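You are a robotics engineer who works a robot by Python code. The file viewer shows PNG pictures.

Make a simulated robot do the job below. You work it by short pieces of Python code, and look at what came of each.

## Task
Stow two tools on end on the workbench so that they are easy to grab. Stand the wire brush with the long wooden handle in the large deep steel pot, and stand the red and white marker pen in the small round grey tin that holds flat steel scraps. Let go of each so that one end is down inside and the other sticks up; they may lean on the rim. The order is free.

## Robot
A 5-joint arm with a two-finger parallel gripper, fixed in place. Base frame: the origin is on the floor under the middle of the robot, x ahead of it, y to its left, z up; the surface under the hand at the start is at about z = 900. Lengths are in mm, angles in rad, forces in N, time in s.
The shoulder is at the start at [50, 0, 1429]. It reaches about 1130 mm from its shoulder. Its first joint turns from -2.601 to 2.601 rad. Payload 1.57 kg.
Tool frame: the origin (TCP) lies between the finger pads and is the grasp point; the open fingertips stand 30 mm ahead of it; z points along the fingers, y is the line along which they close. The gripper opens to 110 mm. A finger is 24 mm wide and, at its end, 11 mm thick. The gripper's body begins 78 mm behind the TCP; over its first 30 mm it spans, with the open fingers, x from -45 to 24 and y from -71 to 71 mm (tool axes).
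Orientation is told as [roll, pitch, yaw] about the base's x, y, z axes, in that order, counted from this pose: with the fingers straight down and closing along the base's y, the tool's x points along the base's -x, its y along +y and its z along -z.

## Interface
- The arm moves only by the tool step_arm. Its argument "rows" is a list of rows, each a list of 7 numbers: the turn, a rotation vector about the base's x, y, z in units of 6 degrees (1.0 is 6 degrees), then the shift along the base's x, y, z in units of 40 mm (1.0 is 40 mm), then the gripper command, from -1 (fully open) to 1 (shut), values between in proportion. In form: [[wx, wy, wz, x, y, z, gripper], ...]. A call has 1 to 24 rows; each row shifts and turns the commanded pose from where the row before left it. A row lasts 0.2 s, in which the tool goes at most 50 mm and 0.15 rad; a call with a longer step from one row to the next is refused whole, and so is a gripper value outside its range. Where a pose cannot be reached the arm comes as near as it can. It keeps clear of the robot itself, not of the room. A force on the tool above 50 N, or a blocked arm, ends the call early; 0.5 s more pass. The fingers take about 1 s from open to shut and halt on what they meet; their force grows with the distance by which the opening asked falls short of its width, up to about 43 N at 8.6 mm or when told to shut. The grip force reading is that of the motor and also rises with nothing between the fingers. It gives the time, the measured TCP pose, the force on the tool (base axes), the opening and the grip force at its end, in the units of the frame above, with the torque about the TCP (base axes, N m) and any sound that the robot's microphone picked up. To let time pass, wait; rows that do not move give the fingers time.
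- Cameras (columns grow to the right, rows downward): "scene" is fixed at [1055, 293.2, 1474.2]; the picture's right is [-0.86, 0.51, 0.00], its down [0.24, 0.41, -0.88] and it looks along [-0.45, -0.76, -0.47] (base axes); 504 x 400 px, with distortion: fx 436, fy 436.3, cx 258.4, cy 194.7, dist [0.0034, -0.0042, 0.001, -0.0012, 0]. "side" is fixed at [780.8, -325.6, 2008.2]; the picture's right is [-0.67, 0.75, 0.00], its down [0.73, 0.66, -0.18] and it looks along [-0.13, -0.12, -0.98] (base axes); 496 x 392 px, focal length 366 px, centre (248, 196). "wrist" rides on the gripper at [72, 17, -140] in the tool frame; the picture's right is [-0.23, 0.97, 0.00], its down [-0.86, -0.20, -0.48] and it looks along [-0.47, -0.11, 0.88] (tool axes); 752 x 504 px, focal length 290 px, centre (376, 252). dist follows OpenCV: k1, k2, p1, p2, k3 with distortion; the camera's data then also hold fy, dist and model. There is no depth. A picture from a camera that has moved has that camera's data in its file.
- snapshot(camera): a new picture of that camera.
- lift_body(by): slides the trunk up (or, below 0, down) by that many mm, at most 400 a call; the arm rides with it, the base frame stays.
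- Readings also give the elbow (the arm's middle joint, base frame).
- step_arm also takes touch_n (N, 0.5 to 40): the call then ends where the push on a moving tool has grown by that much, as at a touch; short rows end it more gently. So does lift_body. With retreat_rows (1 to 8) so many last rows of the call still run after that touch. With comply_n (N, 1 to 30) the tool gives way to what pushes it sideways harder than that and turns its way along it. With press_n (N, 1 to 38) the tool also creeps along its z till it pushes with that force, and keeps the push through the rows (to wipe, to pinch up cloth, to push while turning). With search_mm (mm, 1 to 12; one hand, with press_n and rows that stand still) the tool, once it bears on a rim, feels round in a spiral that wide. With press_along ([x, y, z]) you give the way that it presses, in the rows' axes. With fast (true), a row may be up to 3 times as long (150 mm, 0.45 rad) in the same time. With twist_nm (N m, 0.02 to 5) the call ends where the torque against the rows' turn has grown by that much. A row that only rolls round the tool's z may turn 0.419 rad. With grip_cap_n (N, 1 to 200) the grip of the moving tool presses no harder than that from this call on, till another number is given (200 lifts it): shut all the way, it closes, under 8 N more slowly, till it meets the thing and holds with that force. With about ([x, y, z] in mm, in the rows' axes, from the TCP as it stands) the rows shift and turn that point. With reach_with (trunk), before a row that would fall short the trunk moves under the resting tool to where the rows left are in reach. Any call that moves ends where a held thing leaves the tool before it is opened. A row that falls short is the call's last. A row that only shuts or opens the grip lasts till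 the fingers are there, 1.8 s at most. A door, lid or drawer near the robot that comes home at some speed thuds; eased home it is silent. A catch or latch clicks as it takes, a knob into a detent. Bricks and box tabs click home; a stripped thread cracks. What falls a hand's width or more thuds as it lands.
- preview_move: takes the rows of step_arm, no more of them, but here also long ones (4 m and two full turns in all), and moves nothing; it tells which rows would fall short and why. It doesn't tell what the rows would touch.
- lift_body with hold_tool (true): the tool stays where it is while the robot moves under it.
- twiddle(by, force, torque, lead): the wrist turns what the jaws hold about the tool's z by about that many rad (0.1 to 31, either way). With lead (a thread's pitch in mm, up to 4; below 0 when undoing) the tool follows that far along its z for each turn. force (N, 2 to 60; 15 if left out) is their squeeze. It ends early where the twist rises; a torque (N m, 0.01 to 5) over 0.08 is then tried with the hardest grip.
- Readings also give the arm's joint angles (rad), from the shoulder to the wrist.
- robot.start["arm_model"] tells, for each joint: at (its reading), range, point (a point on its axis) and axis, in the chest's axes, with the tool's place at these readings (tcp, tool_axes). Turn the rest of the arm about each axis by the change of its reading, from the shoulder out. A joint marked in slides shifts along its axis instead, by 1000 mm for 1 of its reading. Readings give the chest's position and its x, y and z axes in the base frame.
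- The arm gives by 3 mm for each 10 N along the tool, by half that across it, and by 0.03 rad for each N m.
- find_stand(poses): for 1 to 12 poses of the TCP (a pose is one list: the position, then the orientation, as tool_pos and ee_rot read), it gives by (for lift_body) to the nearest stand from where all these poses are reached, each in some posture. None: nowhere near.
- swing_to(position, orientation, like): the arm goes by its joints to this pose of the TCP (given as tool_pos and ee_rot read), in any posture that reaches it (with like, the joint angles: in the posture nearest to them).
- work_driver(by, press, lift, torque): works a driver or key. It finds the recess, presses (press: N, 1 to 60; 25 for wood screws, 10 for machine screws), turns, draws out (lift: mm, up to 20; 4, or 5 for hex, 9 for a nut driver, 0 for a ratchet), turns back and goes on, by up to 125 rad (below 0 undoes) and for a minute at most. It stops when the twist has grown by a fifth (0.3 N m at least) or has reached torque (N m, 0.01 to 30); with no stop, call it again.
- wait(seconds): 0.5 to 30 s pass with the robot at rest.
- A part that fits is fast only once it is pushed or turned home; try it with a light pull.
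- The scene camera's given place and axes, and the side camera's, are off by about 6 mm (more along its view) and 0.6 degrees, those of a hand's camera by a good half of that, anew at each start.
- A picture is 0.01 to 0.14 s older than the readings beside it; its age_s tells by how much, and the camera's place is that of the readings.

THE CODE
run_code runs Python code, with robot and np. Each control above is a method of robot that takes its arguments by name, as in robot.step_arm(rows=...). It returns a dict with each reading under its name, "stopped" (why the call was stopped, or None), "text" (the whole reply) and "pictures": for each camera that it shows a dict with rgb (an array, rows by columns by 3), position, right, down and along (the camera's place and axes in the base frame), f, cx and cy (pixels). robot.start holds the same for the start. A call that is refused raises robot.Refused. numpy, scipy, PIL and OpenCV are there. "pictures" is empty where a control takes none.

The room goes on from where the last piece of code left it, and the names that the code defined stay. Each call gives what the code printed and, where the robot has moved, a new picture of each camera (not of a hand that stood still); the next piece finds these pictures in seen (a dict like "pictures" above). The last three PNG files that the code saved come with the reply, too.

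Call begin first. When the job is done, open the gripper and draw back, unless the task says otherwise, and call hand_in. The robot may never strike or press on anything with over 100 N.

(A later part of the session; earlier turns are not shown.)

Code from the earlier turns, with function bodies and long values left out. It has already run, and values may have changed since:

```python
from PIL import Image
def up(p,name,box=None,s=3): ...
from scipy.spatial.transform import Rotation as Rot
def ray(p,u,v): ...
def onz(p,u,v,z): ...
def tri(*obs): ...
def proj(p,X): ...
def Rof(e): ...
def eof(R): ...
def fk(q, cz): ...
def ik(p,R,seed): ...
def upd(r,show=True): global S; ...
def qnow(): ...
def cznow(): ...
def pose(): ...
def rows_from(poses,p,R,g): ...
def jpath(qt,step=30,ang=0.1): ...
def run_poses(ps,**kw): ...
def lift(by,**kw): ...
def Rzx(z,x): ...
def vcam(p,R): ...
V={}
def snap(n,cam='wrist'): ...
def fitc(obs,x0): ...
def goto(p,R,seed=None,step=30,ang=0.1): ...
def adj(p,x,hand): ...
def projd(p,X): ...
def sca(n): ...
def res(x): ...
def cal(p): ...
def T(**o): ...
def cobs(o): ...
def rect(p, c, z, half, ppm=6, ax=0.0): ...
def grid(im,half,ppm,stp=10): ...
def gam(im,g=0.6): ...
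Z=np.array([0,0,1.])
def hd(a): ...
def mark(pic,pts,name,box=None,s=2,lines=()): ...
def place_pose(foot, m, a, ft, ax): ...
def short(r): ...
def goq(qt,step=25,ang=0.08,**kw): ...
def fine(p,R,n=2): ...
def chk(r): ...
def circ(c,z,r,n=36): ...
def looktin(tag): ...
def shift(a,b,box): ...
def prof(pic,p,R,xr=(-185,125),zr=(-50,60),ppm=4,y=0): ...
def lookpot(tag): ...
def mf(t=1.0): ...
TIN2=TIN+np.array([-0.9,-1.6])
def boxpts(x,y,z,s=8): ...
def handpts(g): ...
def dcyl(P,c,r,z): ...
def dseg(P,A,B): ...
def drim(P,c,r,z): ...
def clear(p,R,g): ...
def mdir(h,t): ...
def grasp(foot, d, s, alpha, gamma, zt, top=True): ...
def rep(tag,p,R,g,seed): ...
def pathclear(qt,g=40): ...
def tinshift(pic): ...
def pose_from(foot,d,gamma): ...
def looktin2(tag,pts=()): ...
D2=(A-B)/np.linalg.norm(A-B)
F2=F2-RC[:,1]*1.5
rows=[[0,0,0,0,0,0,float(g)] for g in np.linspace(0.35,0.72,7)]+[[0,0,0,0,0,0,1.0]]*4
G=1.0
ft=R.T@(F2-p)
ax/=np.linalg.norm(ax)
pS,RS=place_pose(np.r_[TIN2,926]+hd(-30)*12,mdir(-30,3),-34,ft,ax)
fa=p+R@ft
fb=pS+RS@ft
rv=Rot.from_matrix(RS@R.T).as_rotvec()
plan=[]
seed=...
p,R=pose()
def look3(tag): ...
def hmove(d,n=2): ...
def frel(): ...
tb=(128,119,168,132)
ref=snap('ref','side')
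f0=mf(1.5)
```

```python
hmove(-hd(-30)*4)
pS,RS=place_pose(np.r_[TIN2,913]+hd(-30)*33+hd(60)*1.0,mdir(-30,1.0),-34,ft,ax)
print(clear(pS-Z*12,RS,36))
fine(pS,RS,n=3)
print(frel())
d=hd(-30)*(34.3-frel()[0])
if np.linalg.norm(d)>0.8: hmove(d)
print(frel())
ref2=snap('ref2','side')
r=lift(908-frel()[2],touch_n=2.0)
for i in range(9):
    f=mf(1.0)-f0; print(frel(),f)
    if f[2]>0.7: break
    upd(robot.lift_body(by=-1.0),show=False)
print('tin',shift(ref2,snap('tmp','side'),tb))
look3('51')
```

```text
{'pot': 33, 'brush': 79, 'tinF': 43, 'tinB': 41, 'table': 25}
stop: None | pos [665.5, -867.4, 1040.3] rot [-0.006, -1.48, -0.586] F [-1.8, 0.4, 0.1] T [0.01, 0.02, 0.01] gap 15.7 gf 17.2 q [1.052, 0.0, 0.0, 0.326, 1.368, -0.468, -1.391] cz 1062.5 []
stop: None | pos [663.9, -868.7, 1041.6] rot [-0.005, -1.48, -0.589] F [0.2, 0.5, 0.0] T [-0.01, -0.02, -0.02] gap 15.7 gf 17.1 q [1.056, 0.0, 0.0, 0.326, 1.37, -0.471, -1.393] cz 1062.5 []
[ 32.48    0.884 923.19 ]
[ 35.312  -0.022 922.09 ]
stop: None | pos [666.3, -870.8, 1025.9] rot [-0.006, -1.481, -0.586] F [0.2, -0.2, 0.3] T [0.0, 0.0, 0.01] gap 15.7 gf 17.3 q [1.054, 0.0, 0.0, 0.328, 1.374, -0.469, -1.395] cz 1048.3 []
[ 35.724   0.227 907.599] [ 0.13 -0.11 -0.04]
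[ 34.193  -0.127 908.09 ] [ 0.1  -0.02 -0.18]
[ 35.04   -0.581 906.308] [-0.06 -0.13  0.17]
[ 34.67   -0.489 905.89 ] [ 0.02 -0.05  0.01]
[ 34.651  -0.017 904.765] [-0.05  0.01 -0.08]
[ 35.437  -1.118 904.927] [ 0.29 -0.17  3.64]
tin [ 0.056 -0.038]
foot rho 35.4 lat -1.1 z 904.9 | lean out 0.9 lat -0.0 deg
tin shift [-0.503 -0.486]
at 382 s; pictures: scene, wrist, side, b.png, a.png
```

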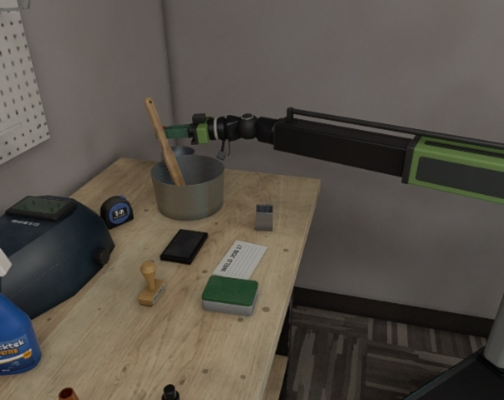

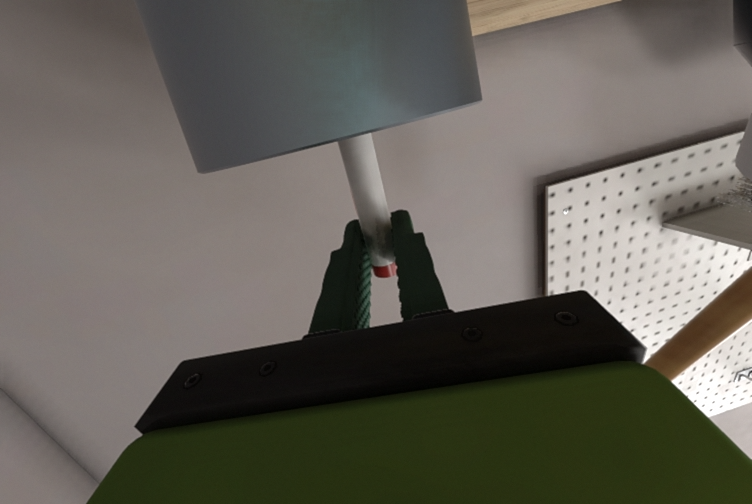

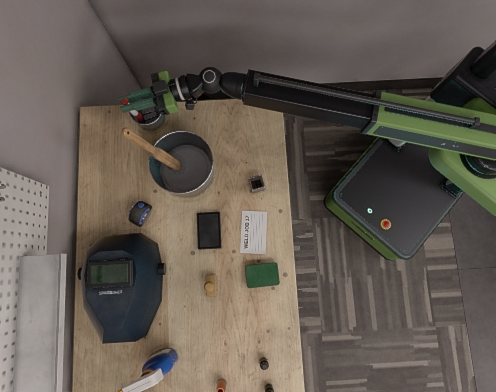

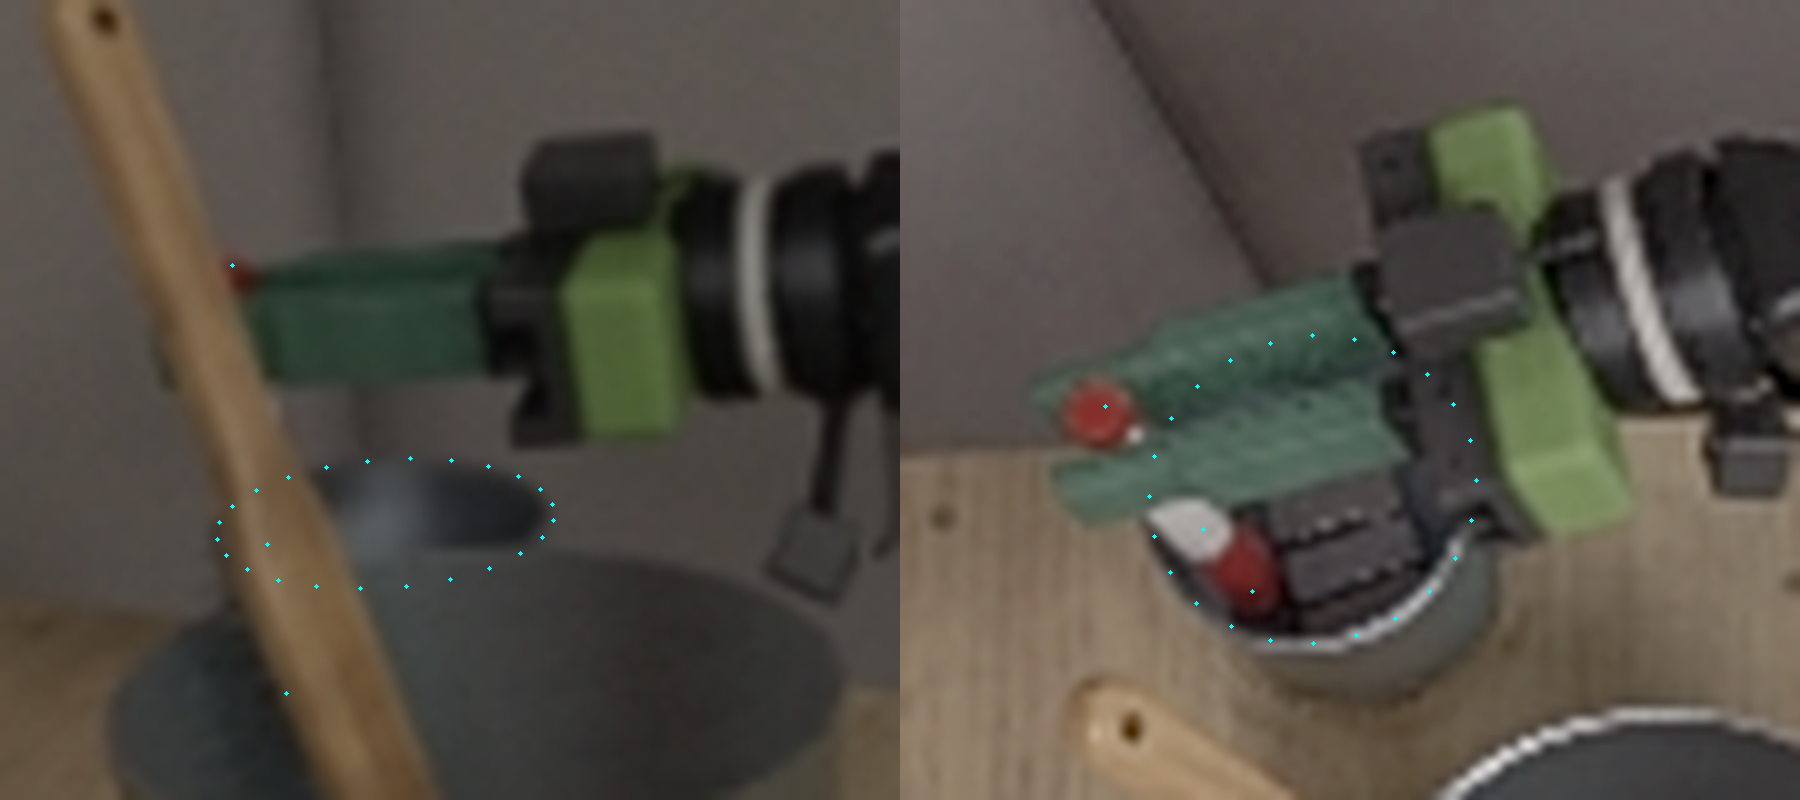

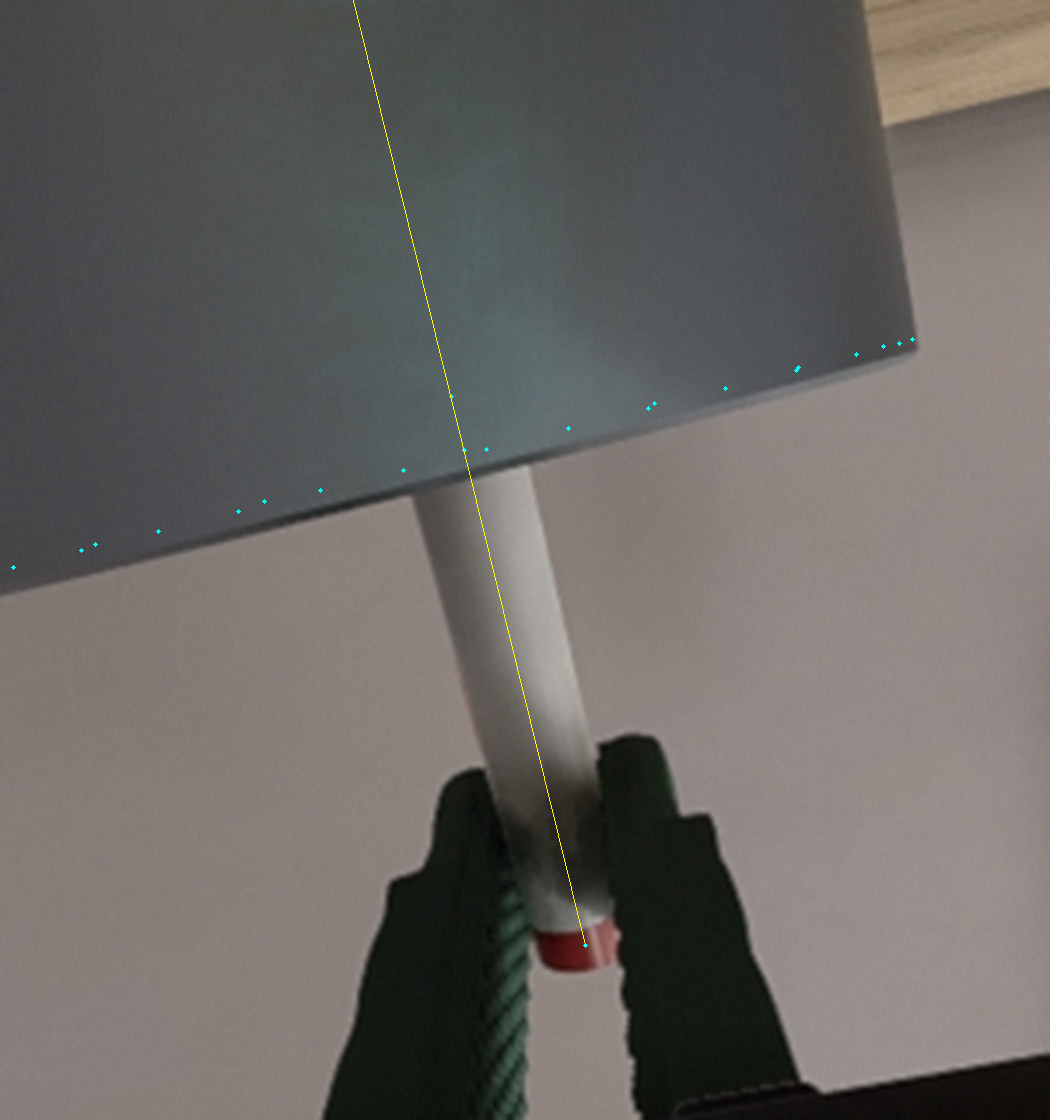

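```python
upd(robot.lift_body(by=0.5),show=False); print(mf(1.0)-f0,frel())
rows=[[0,0,0,0,0,0,float(g)] for g in (0.78,0.78,0.78,0.72,0.72,0.72,0.66,0.66,0.66,0.66)]
G=0.66
upd(robot.step_arm(rows=rows)); upd(robot.wait(seconds=1.5)); snap('w52a')
rows=[[0,0,0,0,0,0,float(g)] for g in (0.58,0.58,0.58,0.5,0.5,0.42,0.42,0.34,0.34,0.26,0.26)]
G=0.26
upd(robot.step_arm(rows=rows)); upd(robot.wait(seconds=2))
look3('52')
Image.fromarray(np.hstack([mark(V[n],[],None,box=(300,100,460,320),s=4) for n in('w51','w52a','w52')])).save('a.png')
```

```text
[ 0.36 -0.3   3.48] [ 35.152  -0.997 904.908]
stop: None | pos [665.6, -872.0, 1022.8] rot [-0.01, -1.483, -0.581] F [-0.5, 0.2, 0.9] T [0.02, -0.03, 0.0] gap 18.4 gf 0.0 q [1.054, 0.0, 0.0, 0.33, 1.377, -0.469, -1.398] cz 1043.8 []
stop: None | pos [665.6, -872.0, 1022.8] rot [-0.009, -1.484, -0.585] F [-0.2, 0.2, -0.6] T [-0.01, 0.0, 0.01] gap 18.4 gf 0.1 q [1.054, 0.0, 0.0, 0.33, 1.377, -0.469, -1.398] cz 1043.8 []
stop: None | pos [664.4, -872.2, 1020.8] rot [-0.102, -1.482, -0.494] F [-0.1, -0.3, -0.1] T [-0.01, -0.03, 0.03] gap 40.5 gf 0.1 q [1.054, 0.0, 0.0, 0.33, 1.374, -0.469, -1.403] cz 1043.8 []
stop: None | pos [664.5, -872.2, 1020.8] rot [-0.1, -1.482, -0.491] F [0.4, 0.5, -0.5] T [-0.04, 0.03, -0.04] gap 40.5 gf 0.1 q [1.054, 0.0, 0.0, 0.33, 1.374, -0.469, -1.403] cz 1043.8 []
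foot rho 35.0 lat -2.8 z 902.4 | lean out 1.0 lat 0.4 deg
tin shift [-0.506 -0.413]
at 392 s; pictures: scene, wrist, side, b.png, a.png
```

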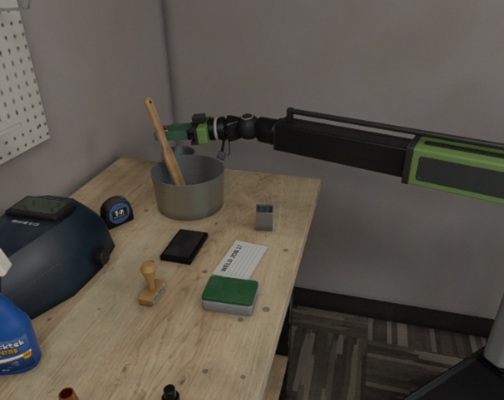

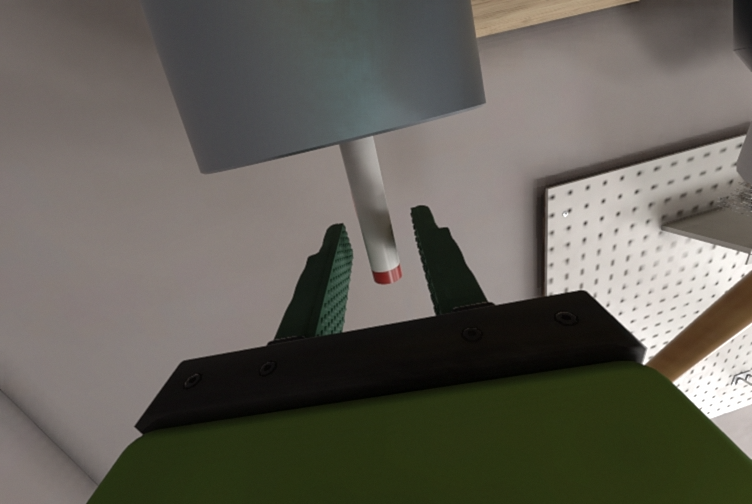

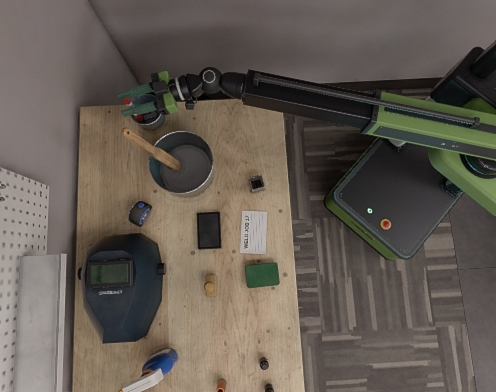

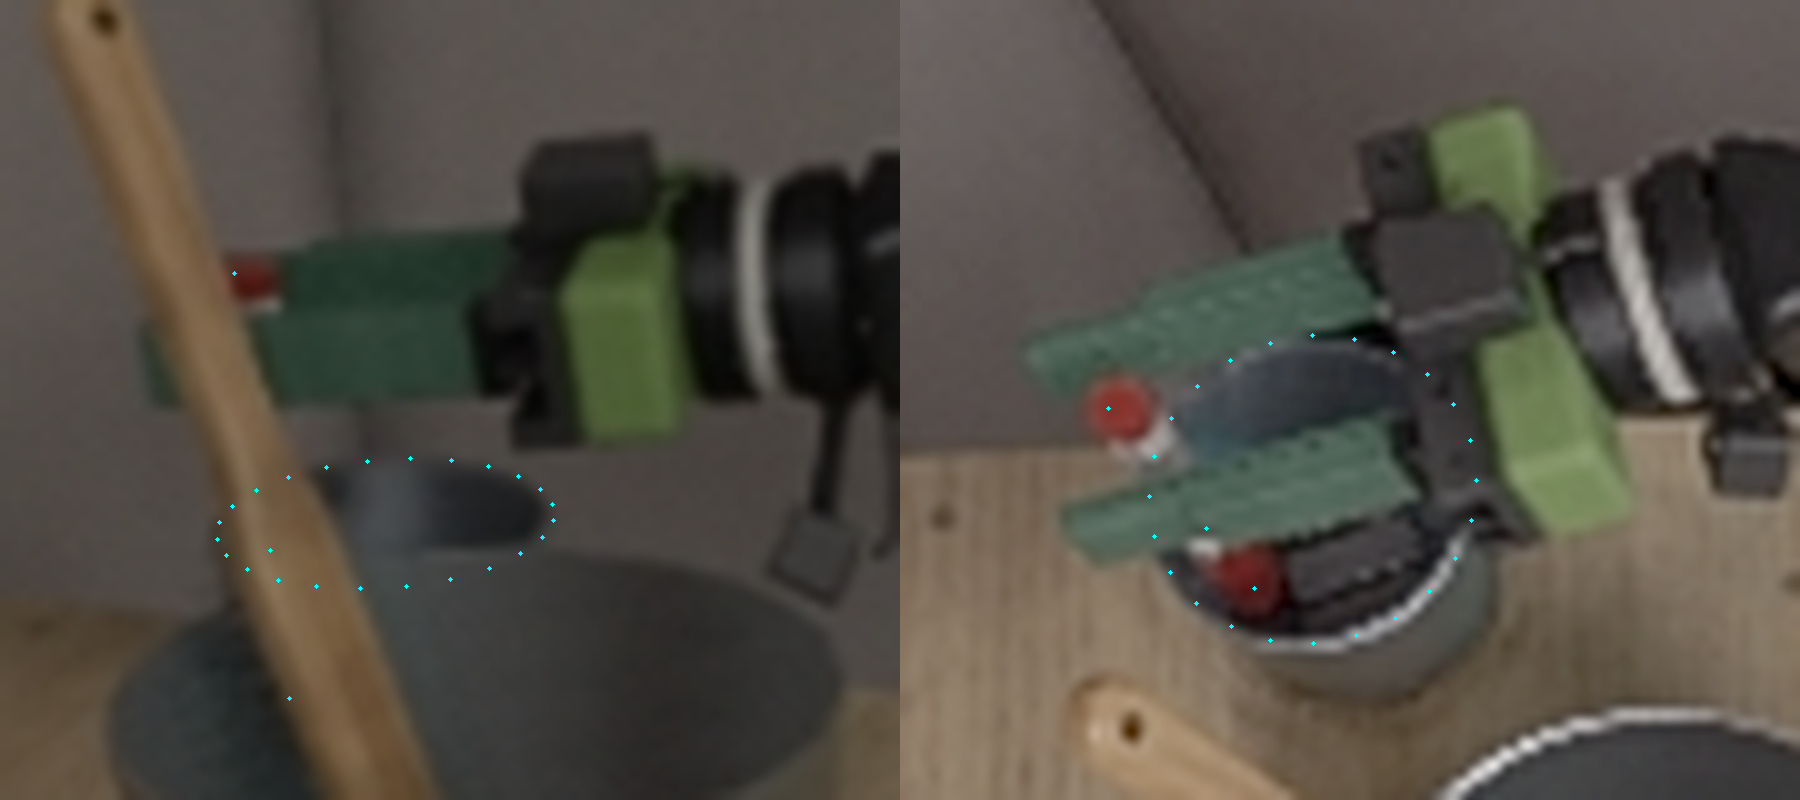

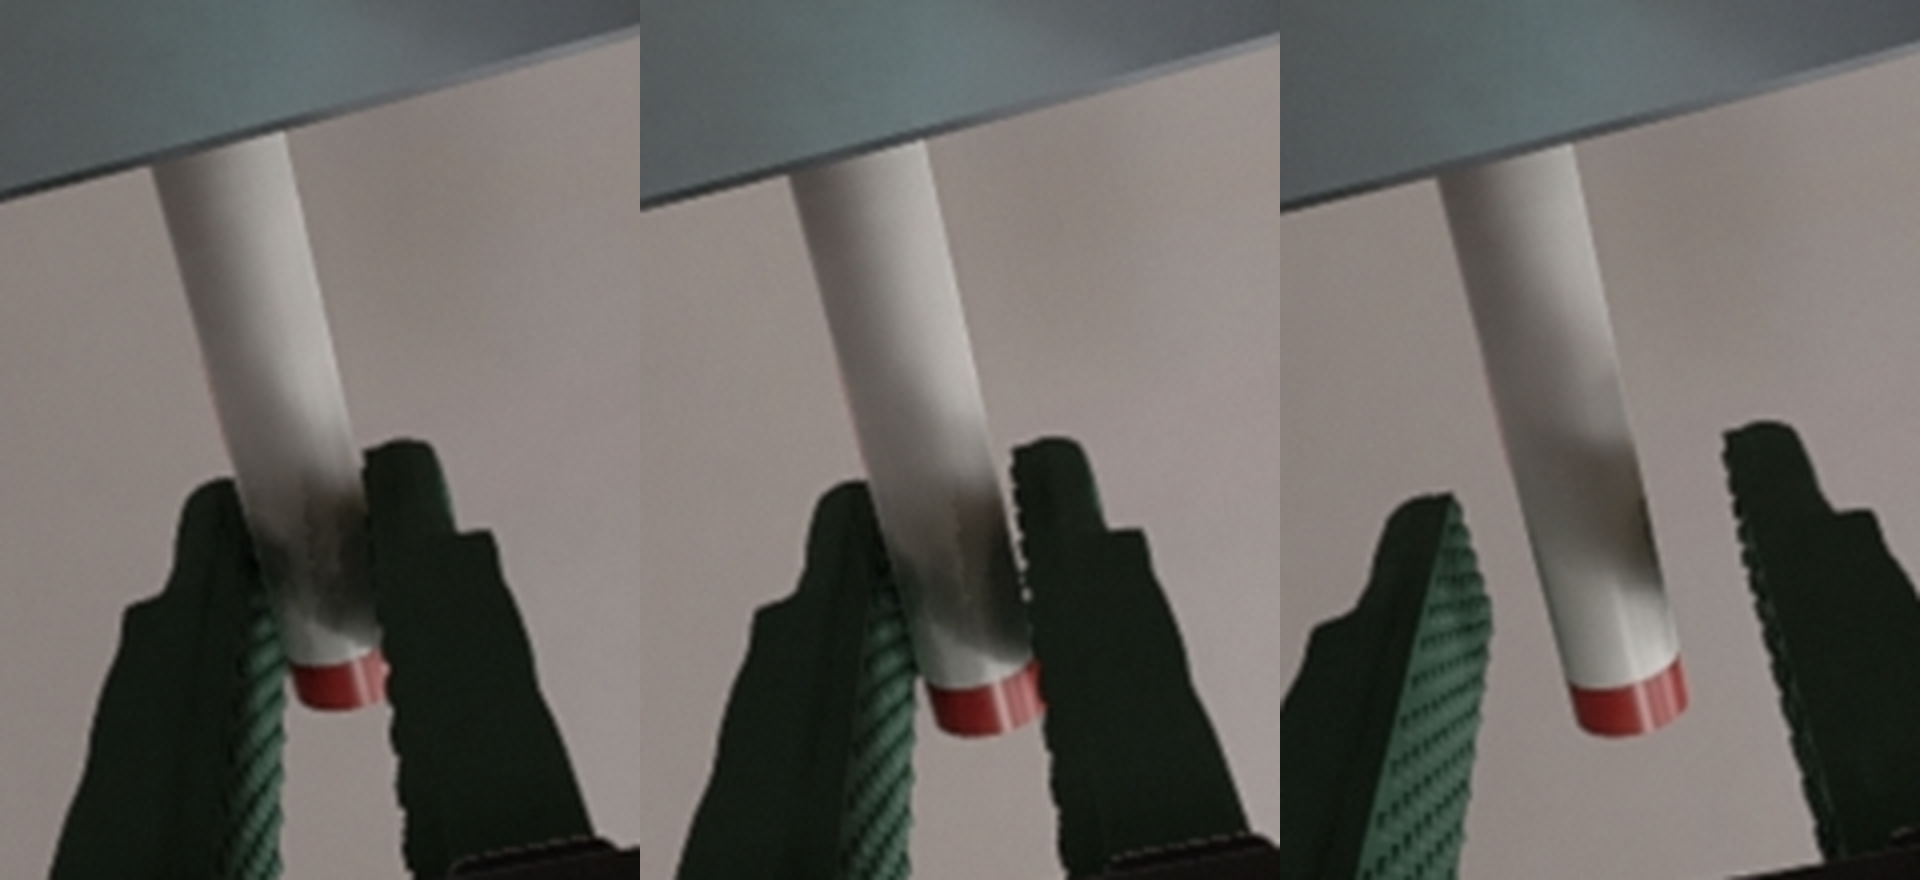

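```python
p,R=pose(); print([clear(p+Z*h,R,41)['brush'] for h in (0,50,100,150,200)])
lift(50); lift(150)
qt=qnow().copy(); qt[1]=0.12; qt[0]=1.08
c=pathclear(qt); print(c); assert min(c.values())>40
goq(qt,step=20)
snap('s53','scene');snap('i53','side')
qt=[1.0,0.08,0.0,-1.0,0.0]
G=-1.0
c=pathclear(qt,110); print(c); assert min(c.values())>40
goq(qt,step=25,ang=0.1)
upd(robot.wait(seconds=25))
snap('s54','scene');snap('i54','side');snap('w54')
Image.fromarray(np.hstack([mark(V['s54'],[],None,box=(125,85,245,230),s=6),gam(mark(V['i54'],[],None,box=(105,80,225,225),s=6),0.8)])).save('b.png')
up(V['w54'],'a.png',(250,0,700,300),3)
```

```text
[80, 83, 77, 75, 89]
stop: None | pos [665.7, -871.3, 1071.9] rot [-0.106, -1.485, -0.488] F [0.0, 0.0, -0.5] T [0.01, 0.01, -0.04] gap 40.5 gf 0.1 q [1.054, 0.0, 0.0, 0.328, 1.379, -0.468, -1.408] cz 1092.0 []
stop: None | pos [665.0, -872.0, 1222.8] rot [-0.103, -1.485, -0.492] F [0.2, 0.2, 0.2] T [-0.03, 0.01, 0.01] gap 40.5 gf 0.1 q [1.054, 0.0, 0.0, 0.33, 1.377, -0.469, -1.407] cz 1242.7 []
{'pot': 142, 'brush': 85, 'tinF': 245, 'tinB': 186, 'table': 226}
stop: None | pos [544.4, -701.8, 1221.5] rot [-0.003, -1.486, -0.618] F [-0.1, 0.4, -0.1] T [-0.02, -0.03, 0.0] gap 40.5 gf 0.1 q [1.08, 0.0, 0.0, 0.119, 1.379, -0.464, -1.398] cz 1242.5 []
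{'pot': 79, 'brush': 169, 'tinF': 195, 'tinB': 293, 'table': 109}
stop: None | pos [444.0, -613.8, 1042.3] rot [0.0, -0.571, -0.992] F [0.2, 0.5, -0.3] T [-0.06, -0.01, -0.05] gap 110.1 gf 0.1 q [1.0, 0.0, 0.0, 0.082, 0.003, -1.002, -0.009] cz 1242.5 []
stop: None | pos [443.7, -613.7, 1042.2] rot [0.0, -0.571, -0.992] F [0.2, 0.3, -0.8] T [-0.01, -0.02, -0.02] gap 110.1 gf 0.0 q [1.0, 0.0, 0.0, 0.082, 0.002, -1.002, -0.007] cz 1242.5 []
at 426 s; pictures: scene, wrist, side, b.png, a.png
```

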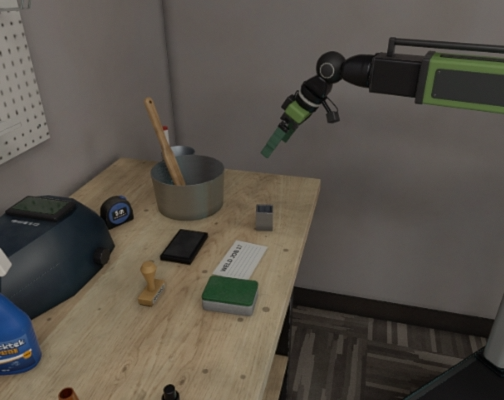

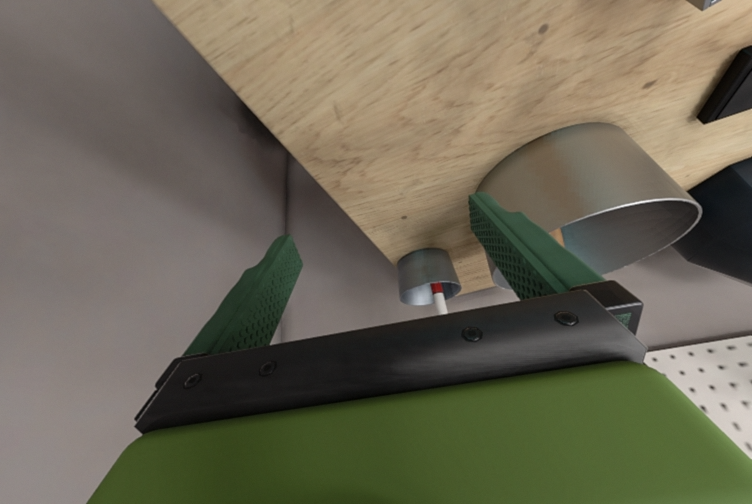

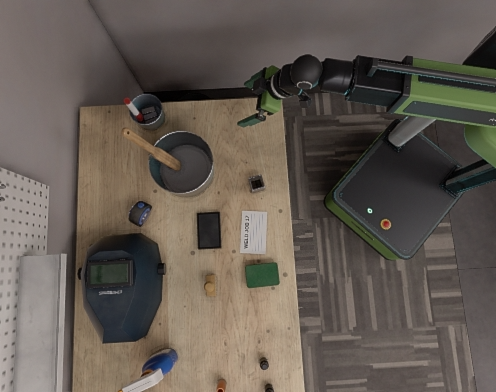

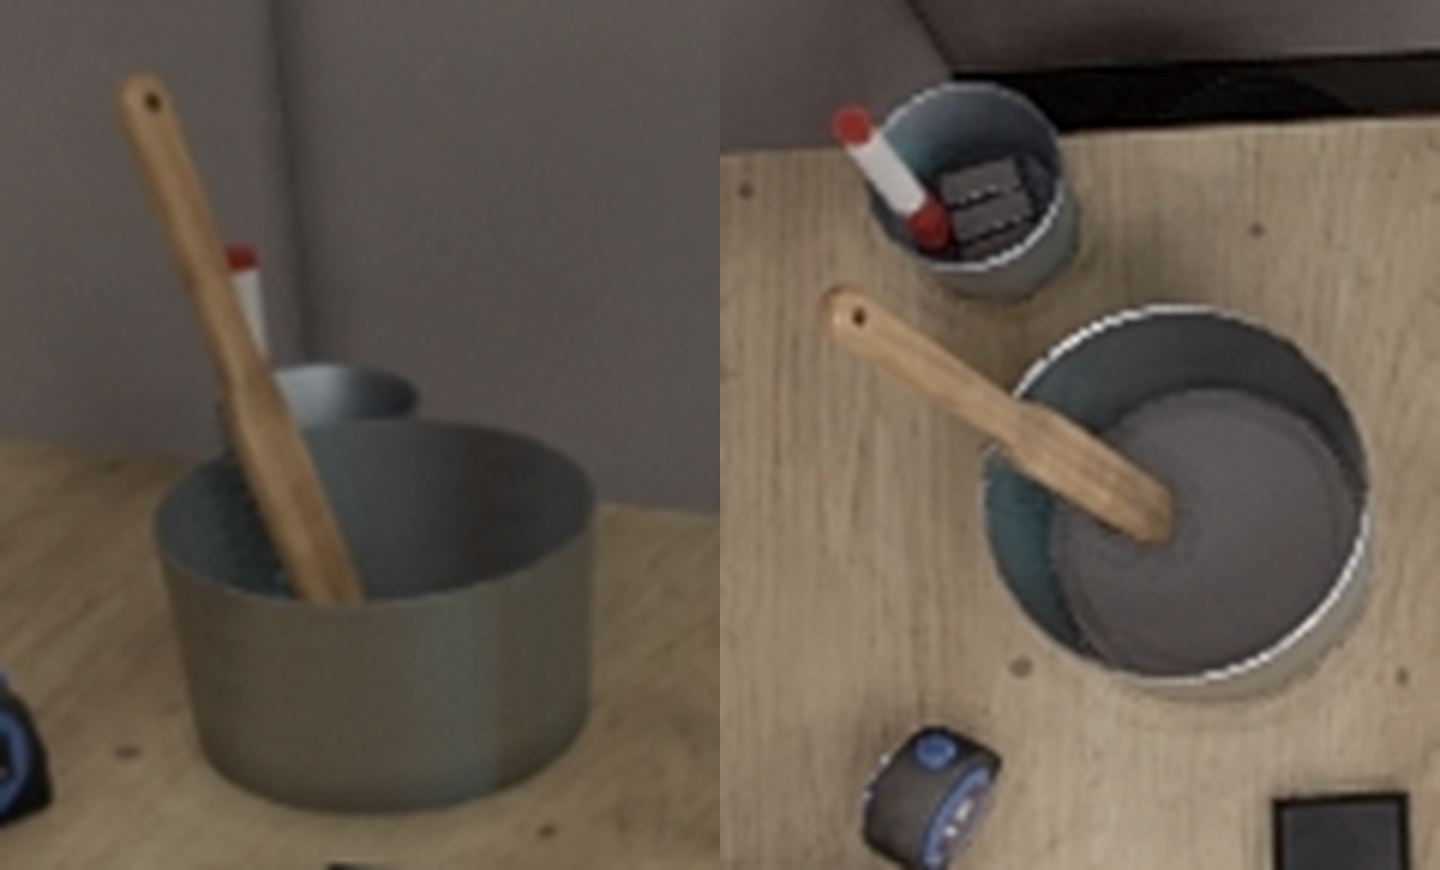

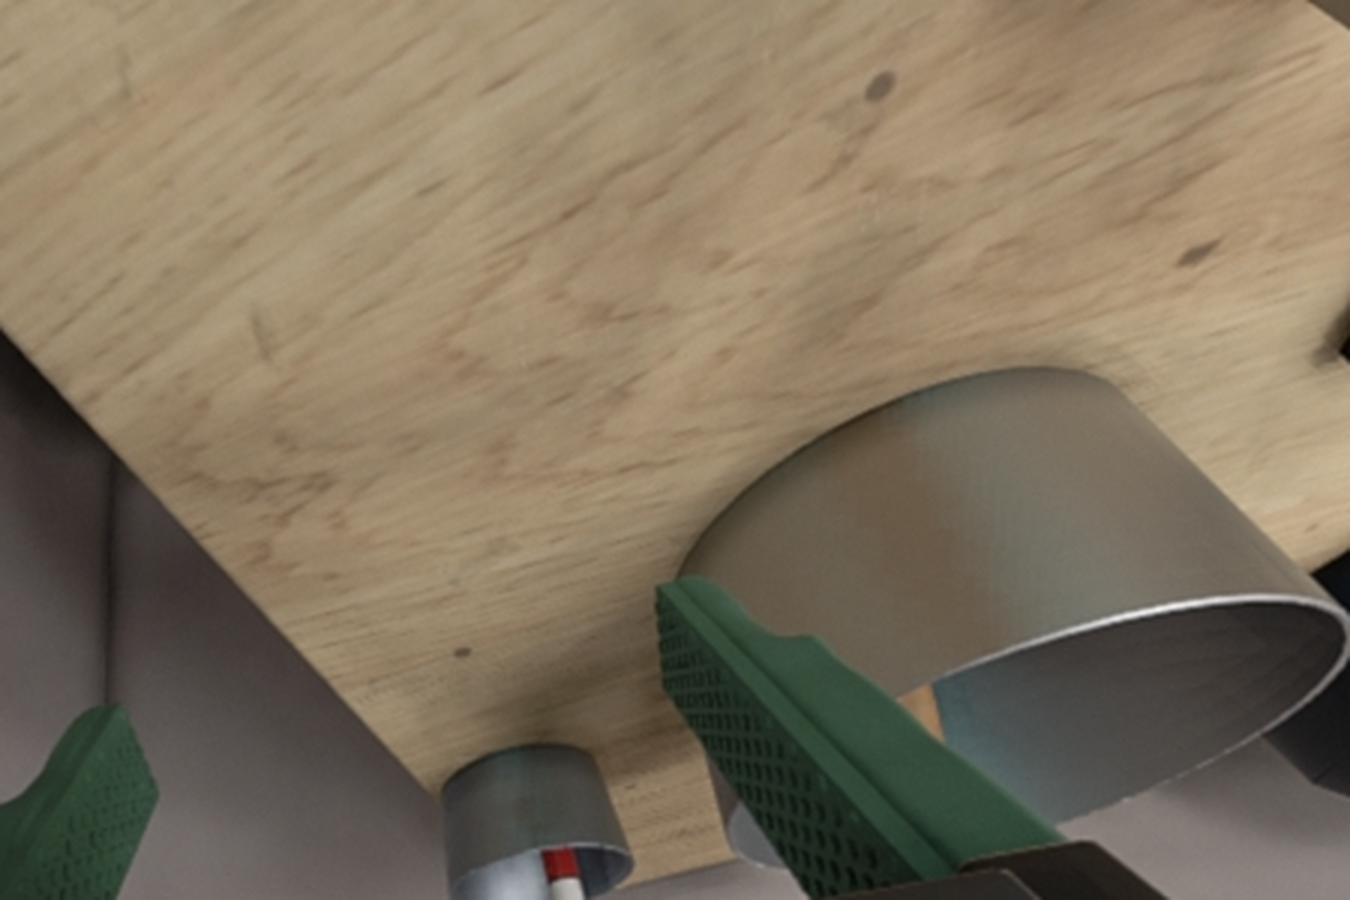

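```python
lift(170)
upd(robot.wait(seconds=10))
snap('s55','scene');snap('i55','side')
print('marker drift px',shift(V['i53'],V['i55'],(120,94,140,114)))
print('brush drift px',shift(V['s36'],V['s55'],(138,92,160,122)))
cs,ci=cal(V['s55']),cal(V['i55'])
print('marker top',tri((cs,125+240/6,85+252/6),(ci,105+132/6,80+124/6)),'brush top',tri((cs,125+143/6,85+76/6),(ci,105+114/6,80+298/6)))
Image.fromarray(np.hstack([mark(V[n],[],None,box=(60,80,310,392),s=3) for n in('side1','i55')])).save('a.png')
Image.fromarray(np.hstack([mark(V[n],[],None,box=(0,80,330,400),s=2.6) for n in('sc','s55')])).save('b.png')
```

```text
stop: None | pos [443.4, -615.0, 1211.5] rot [0.0, -0.571, -0.992] F [0.1, 0.2, 0.0] T [0.01, -0.01, 0.03] gap 110.1 gf 0.0 q [1.0, 0.0, 0.0, 0.08, 0.002, -1.002, -0.007] cz 1412.7 []
stop: None | pos [443.4, -615.0, 1211.4] rot [-0.001, -0.57, -0.995] F [0.5, 0.1, 0.3] T [-0.04, 0.02, -0.02] gap 110.1 gf 0.2 q [1.0, 0.0, 0.0, 0.08, 0.002, -1.002, -0.007] cz 1412.5 []
marker drift px [0.024 0.027]
brush drift px [-0.081 -0.028]
marker top (array([ 671.024, -875.321, 1039.557]), [0.8, 0.8]) brush top (array([ 742.45 , -756.142, 1164.986]), [0.7, 0.7])
at 439 s; pictures: scene, wrist, side, a.png, b.png
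```

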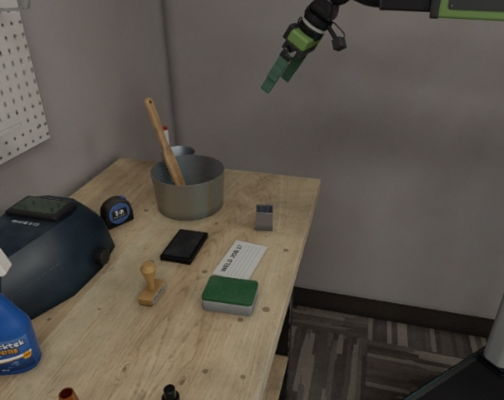

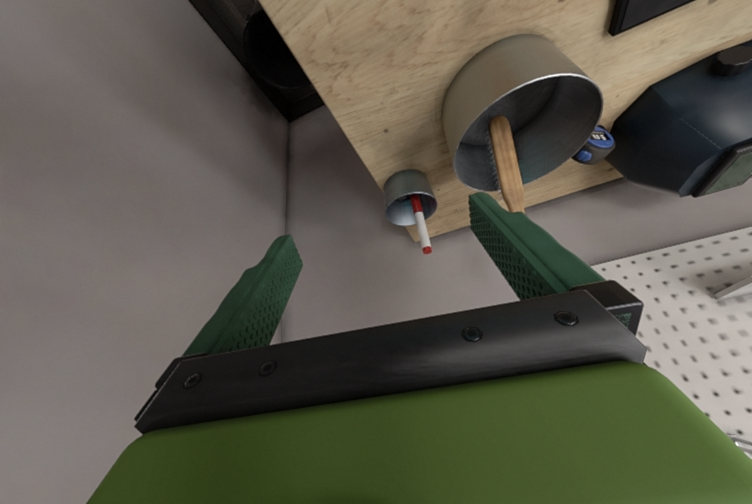

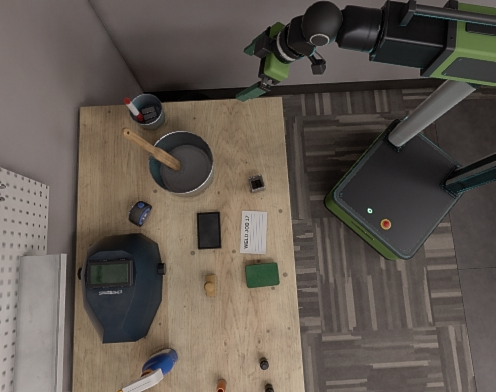

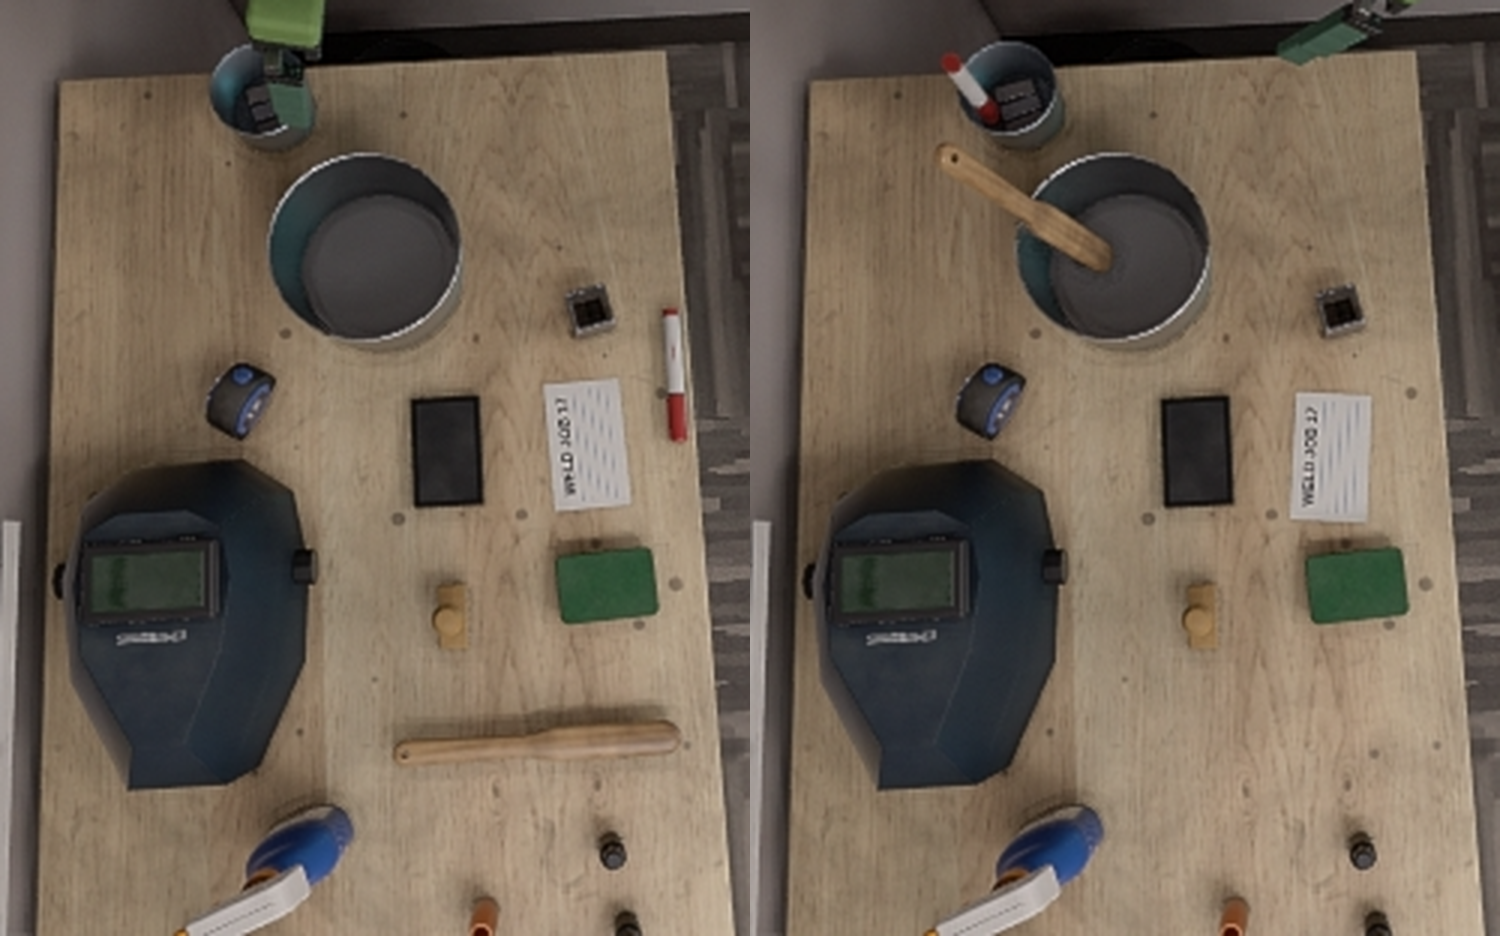

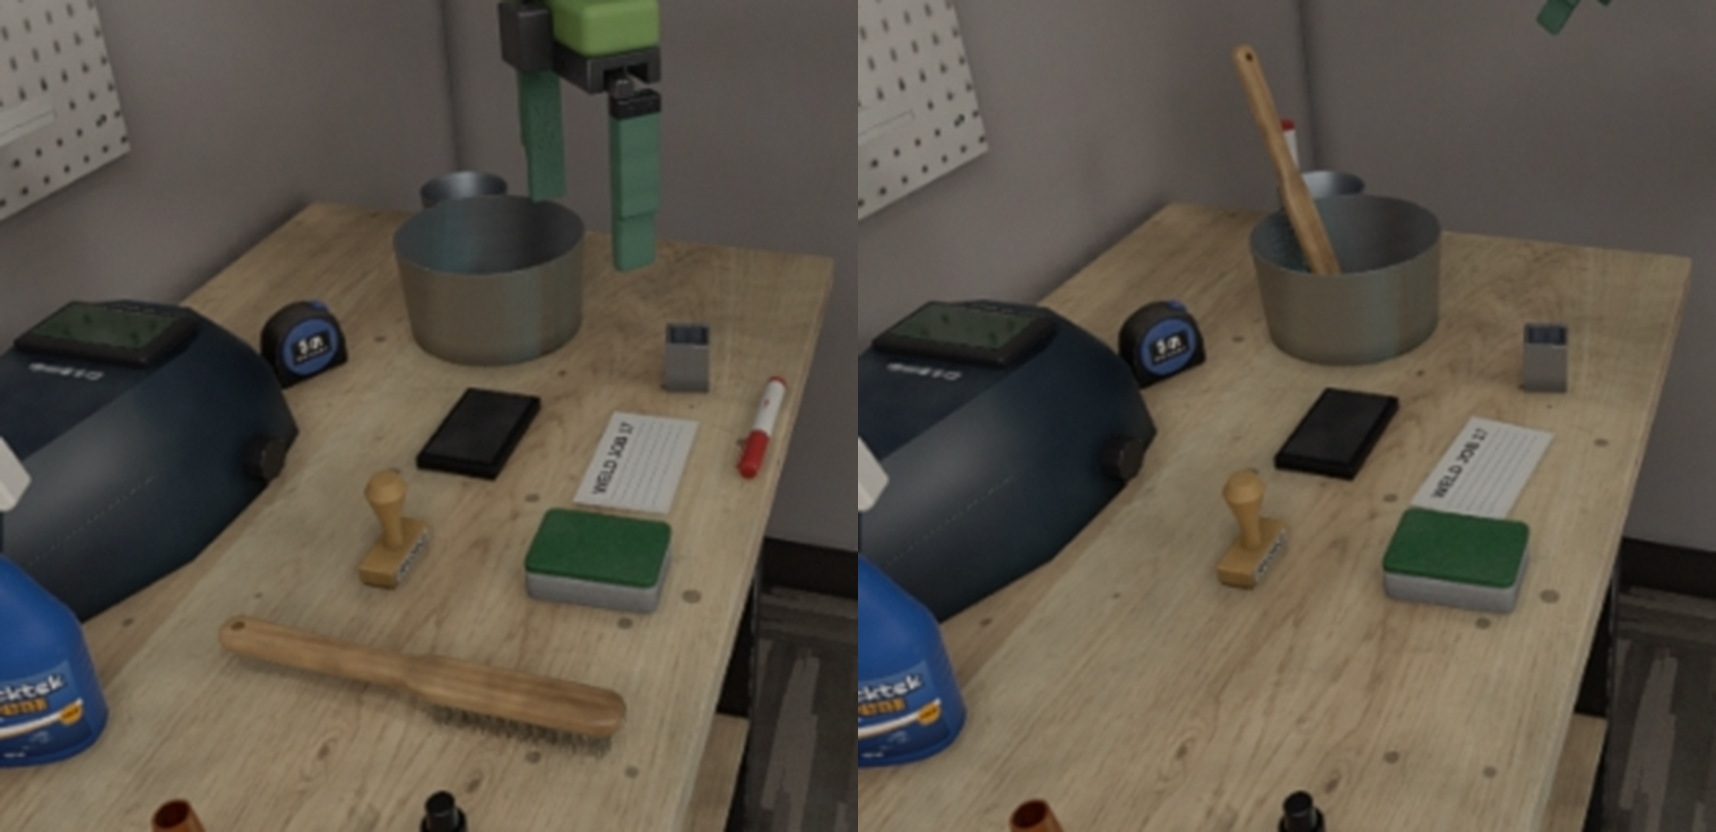

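Request:
hand_in()

```text
Handed in.
```

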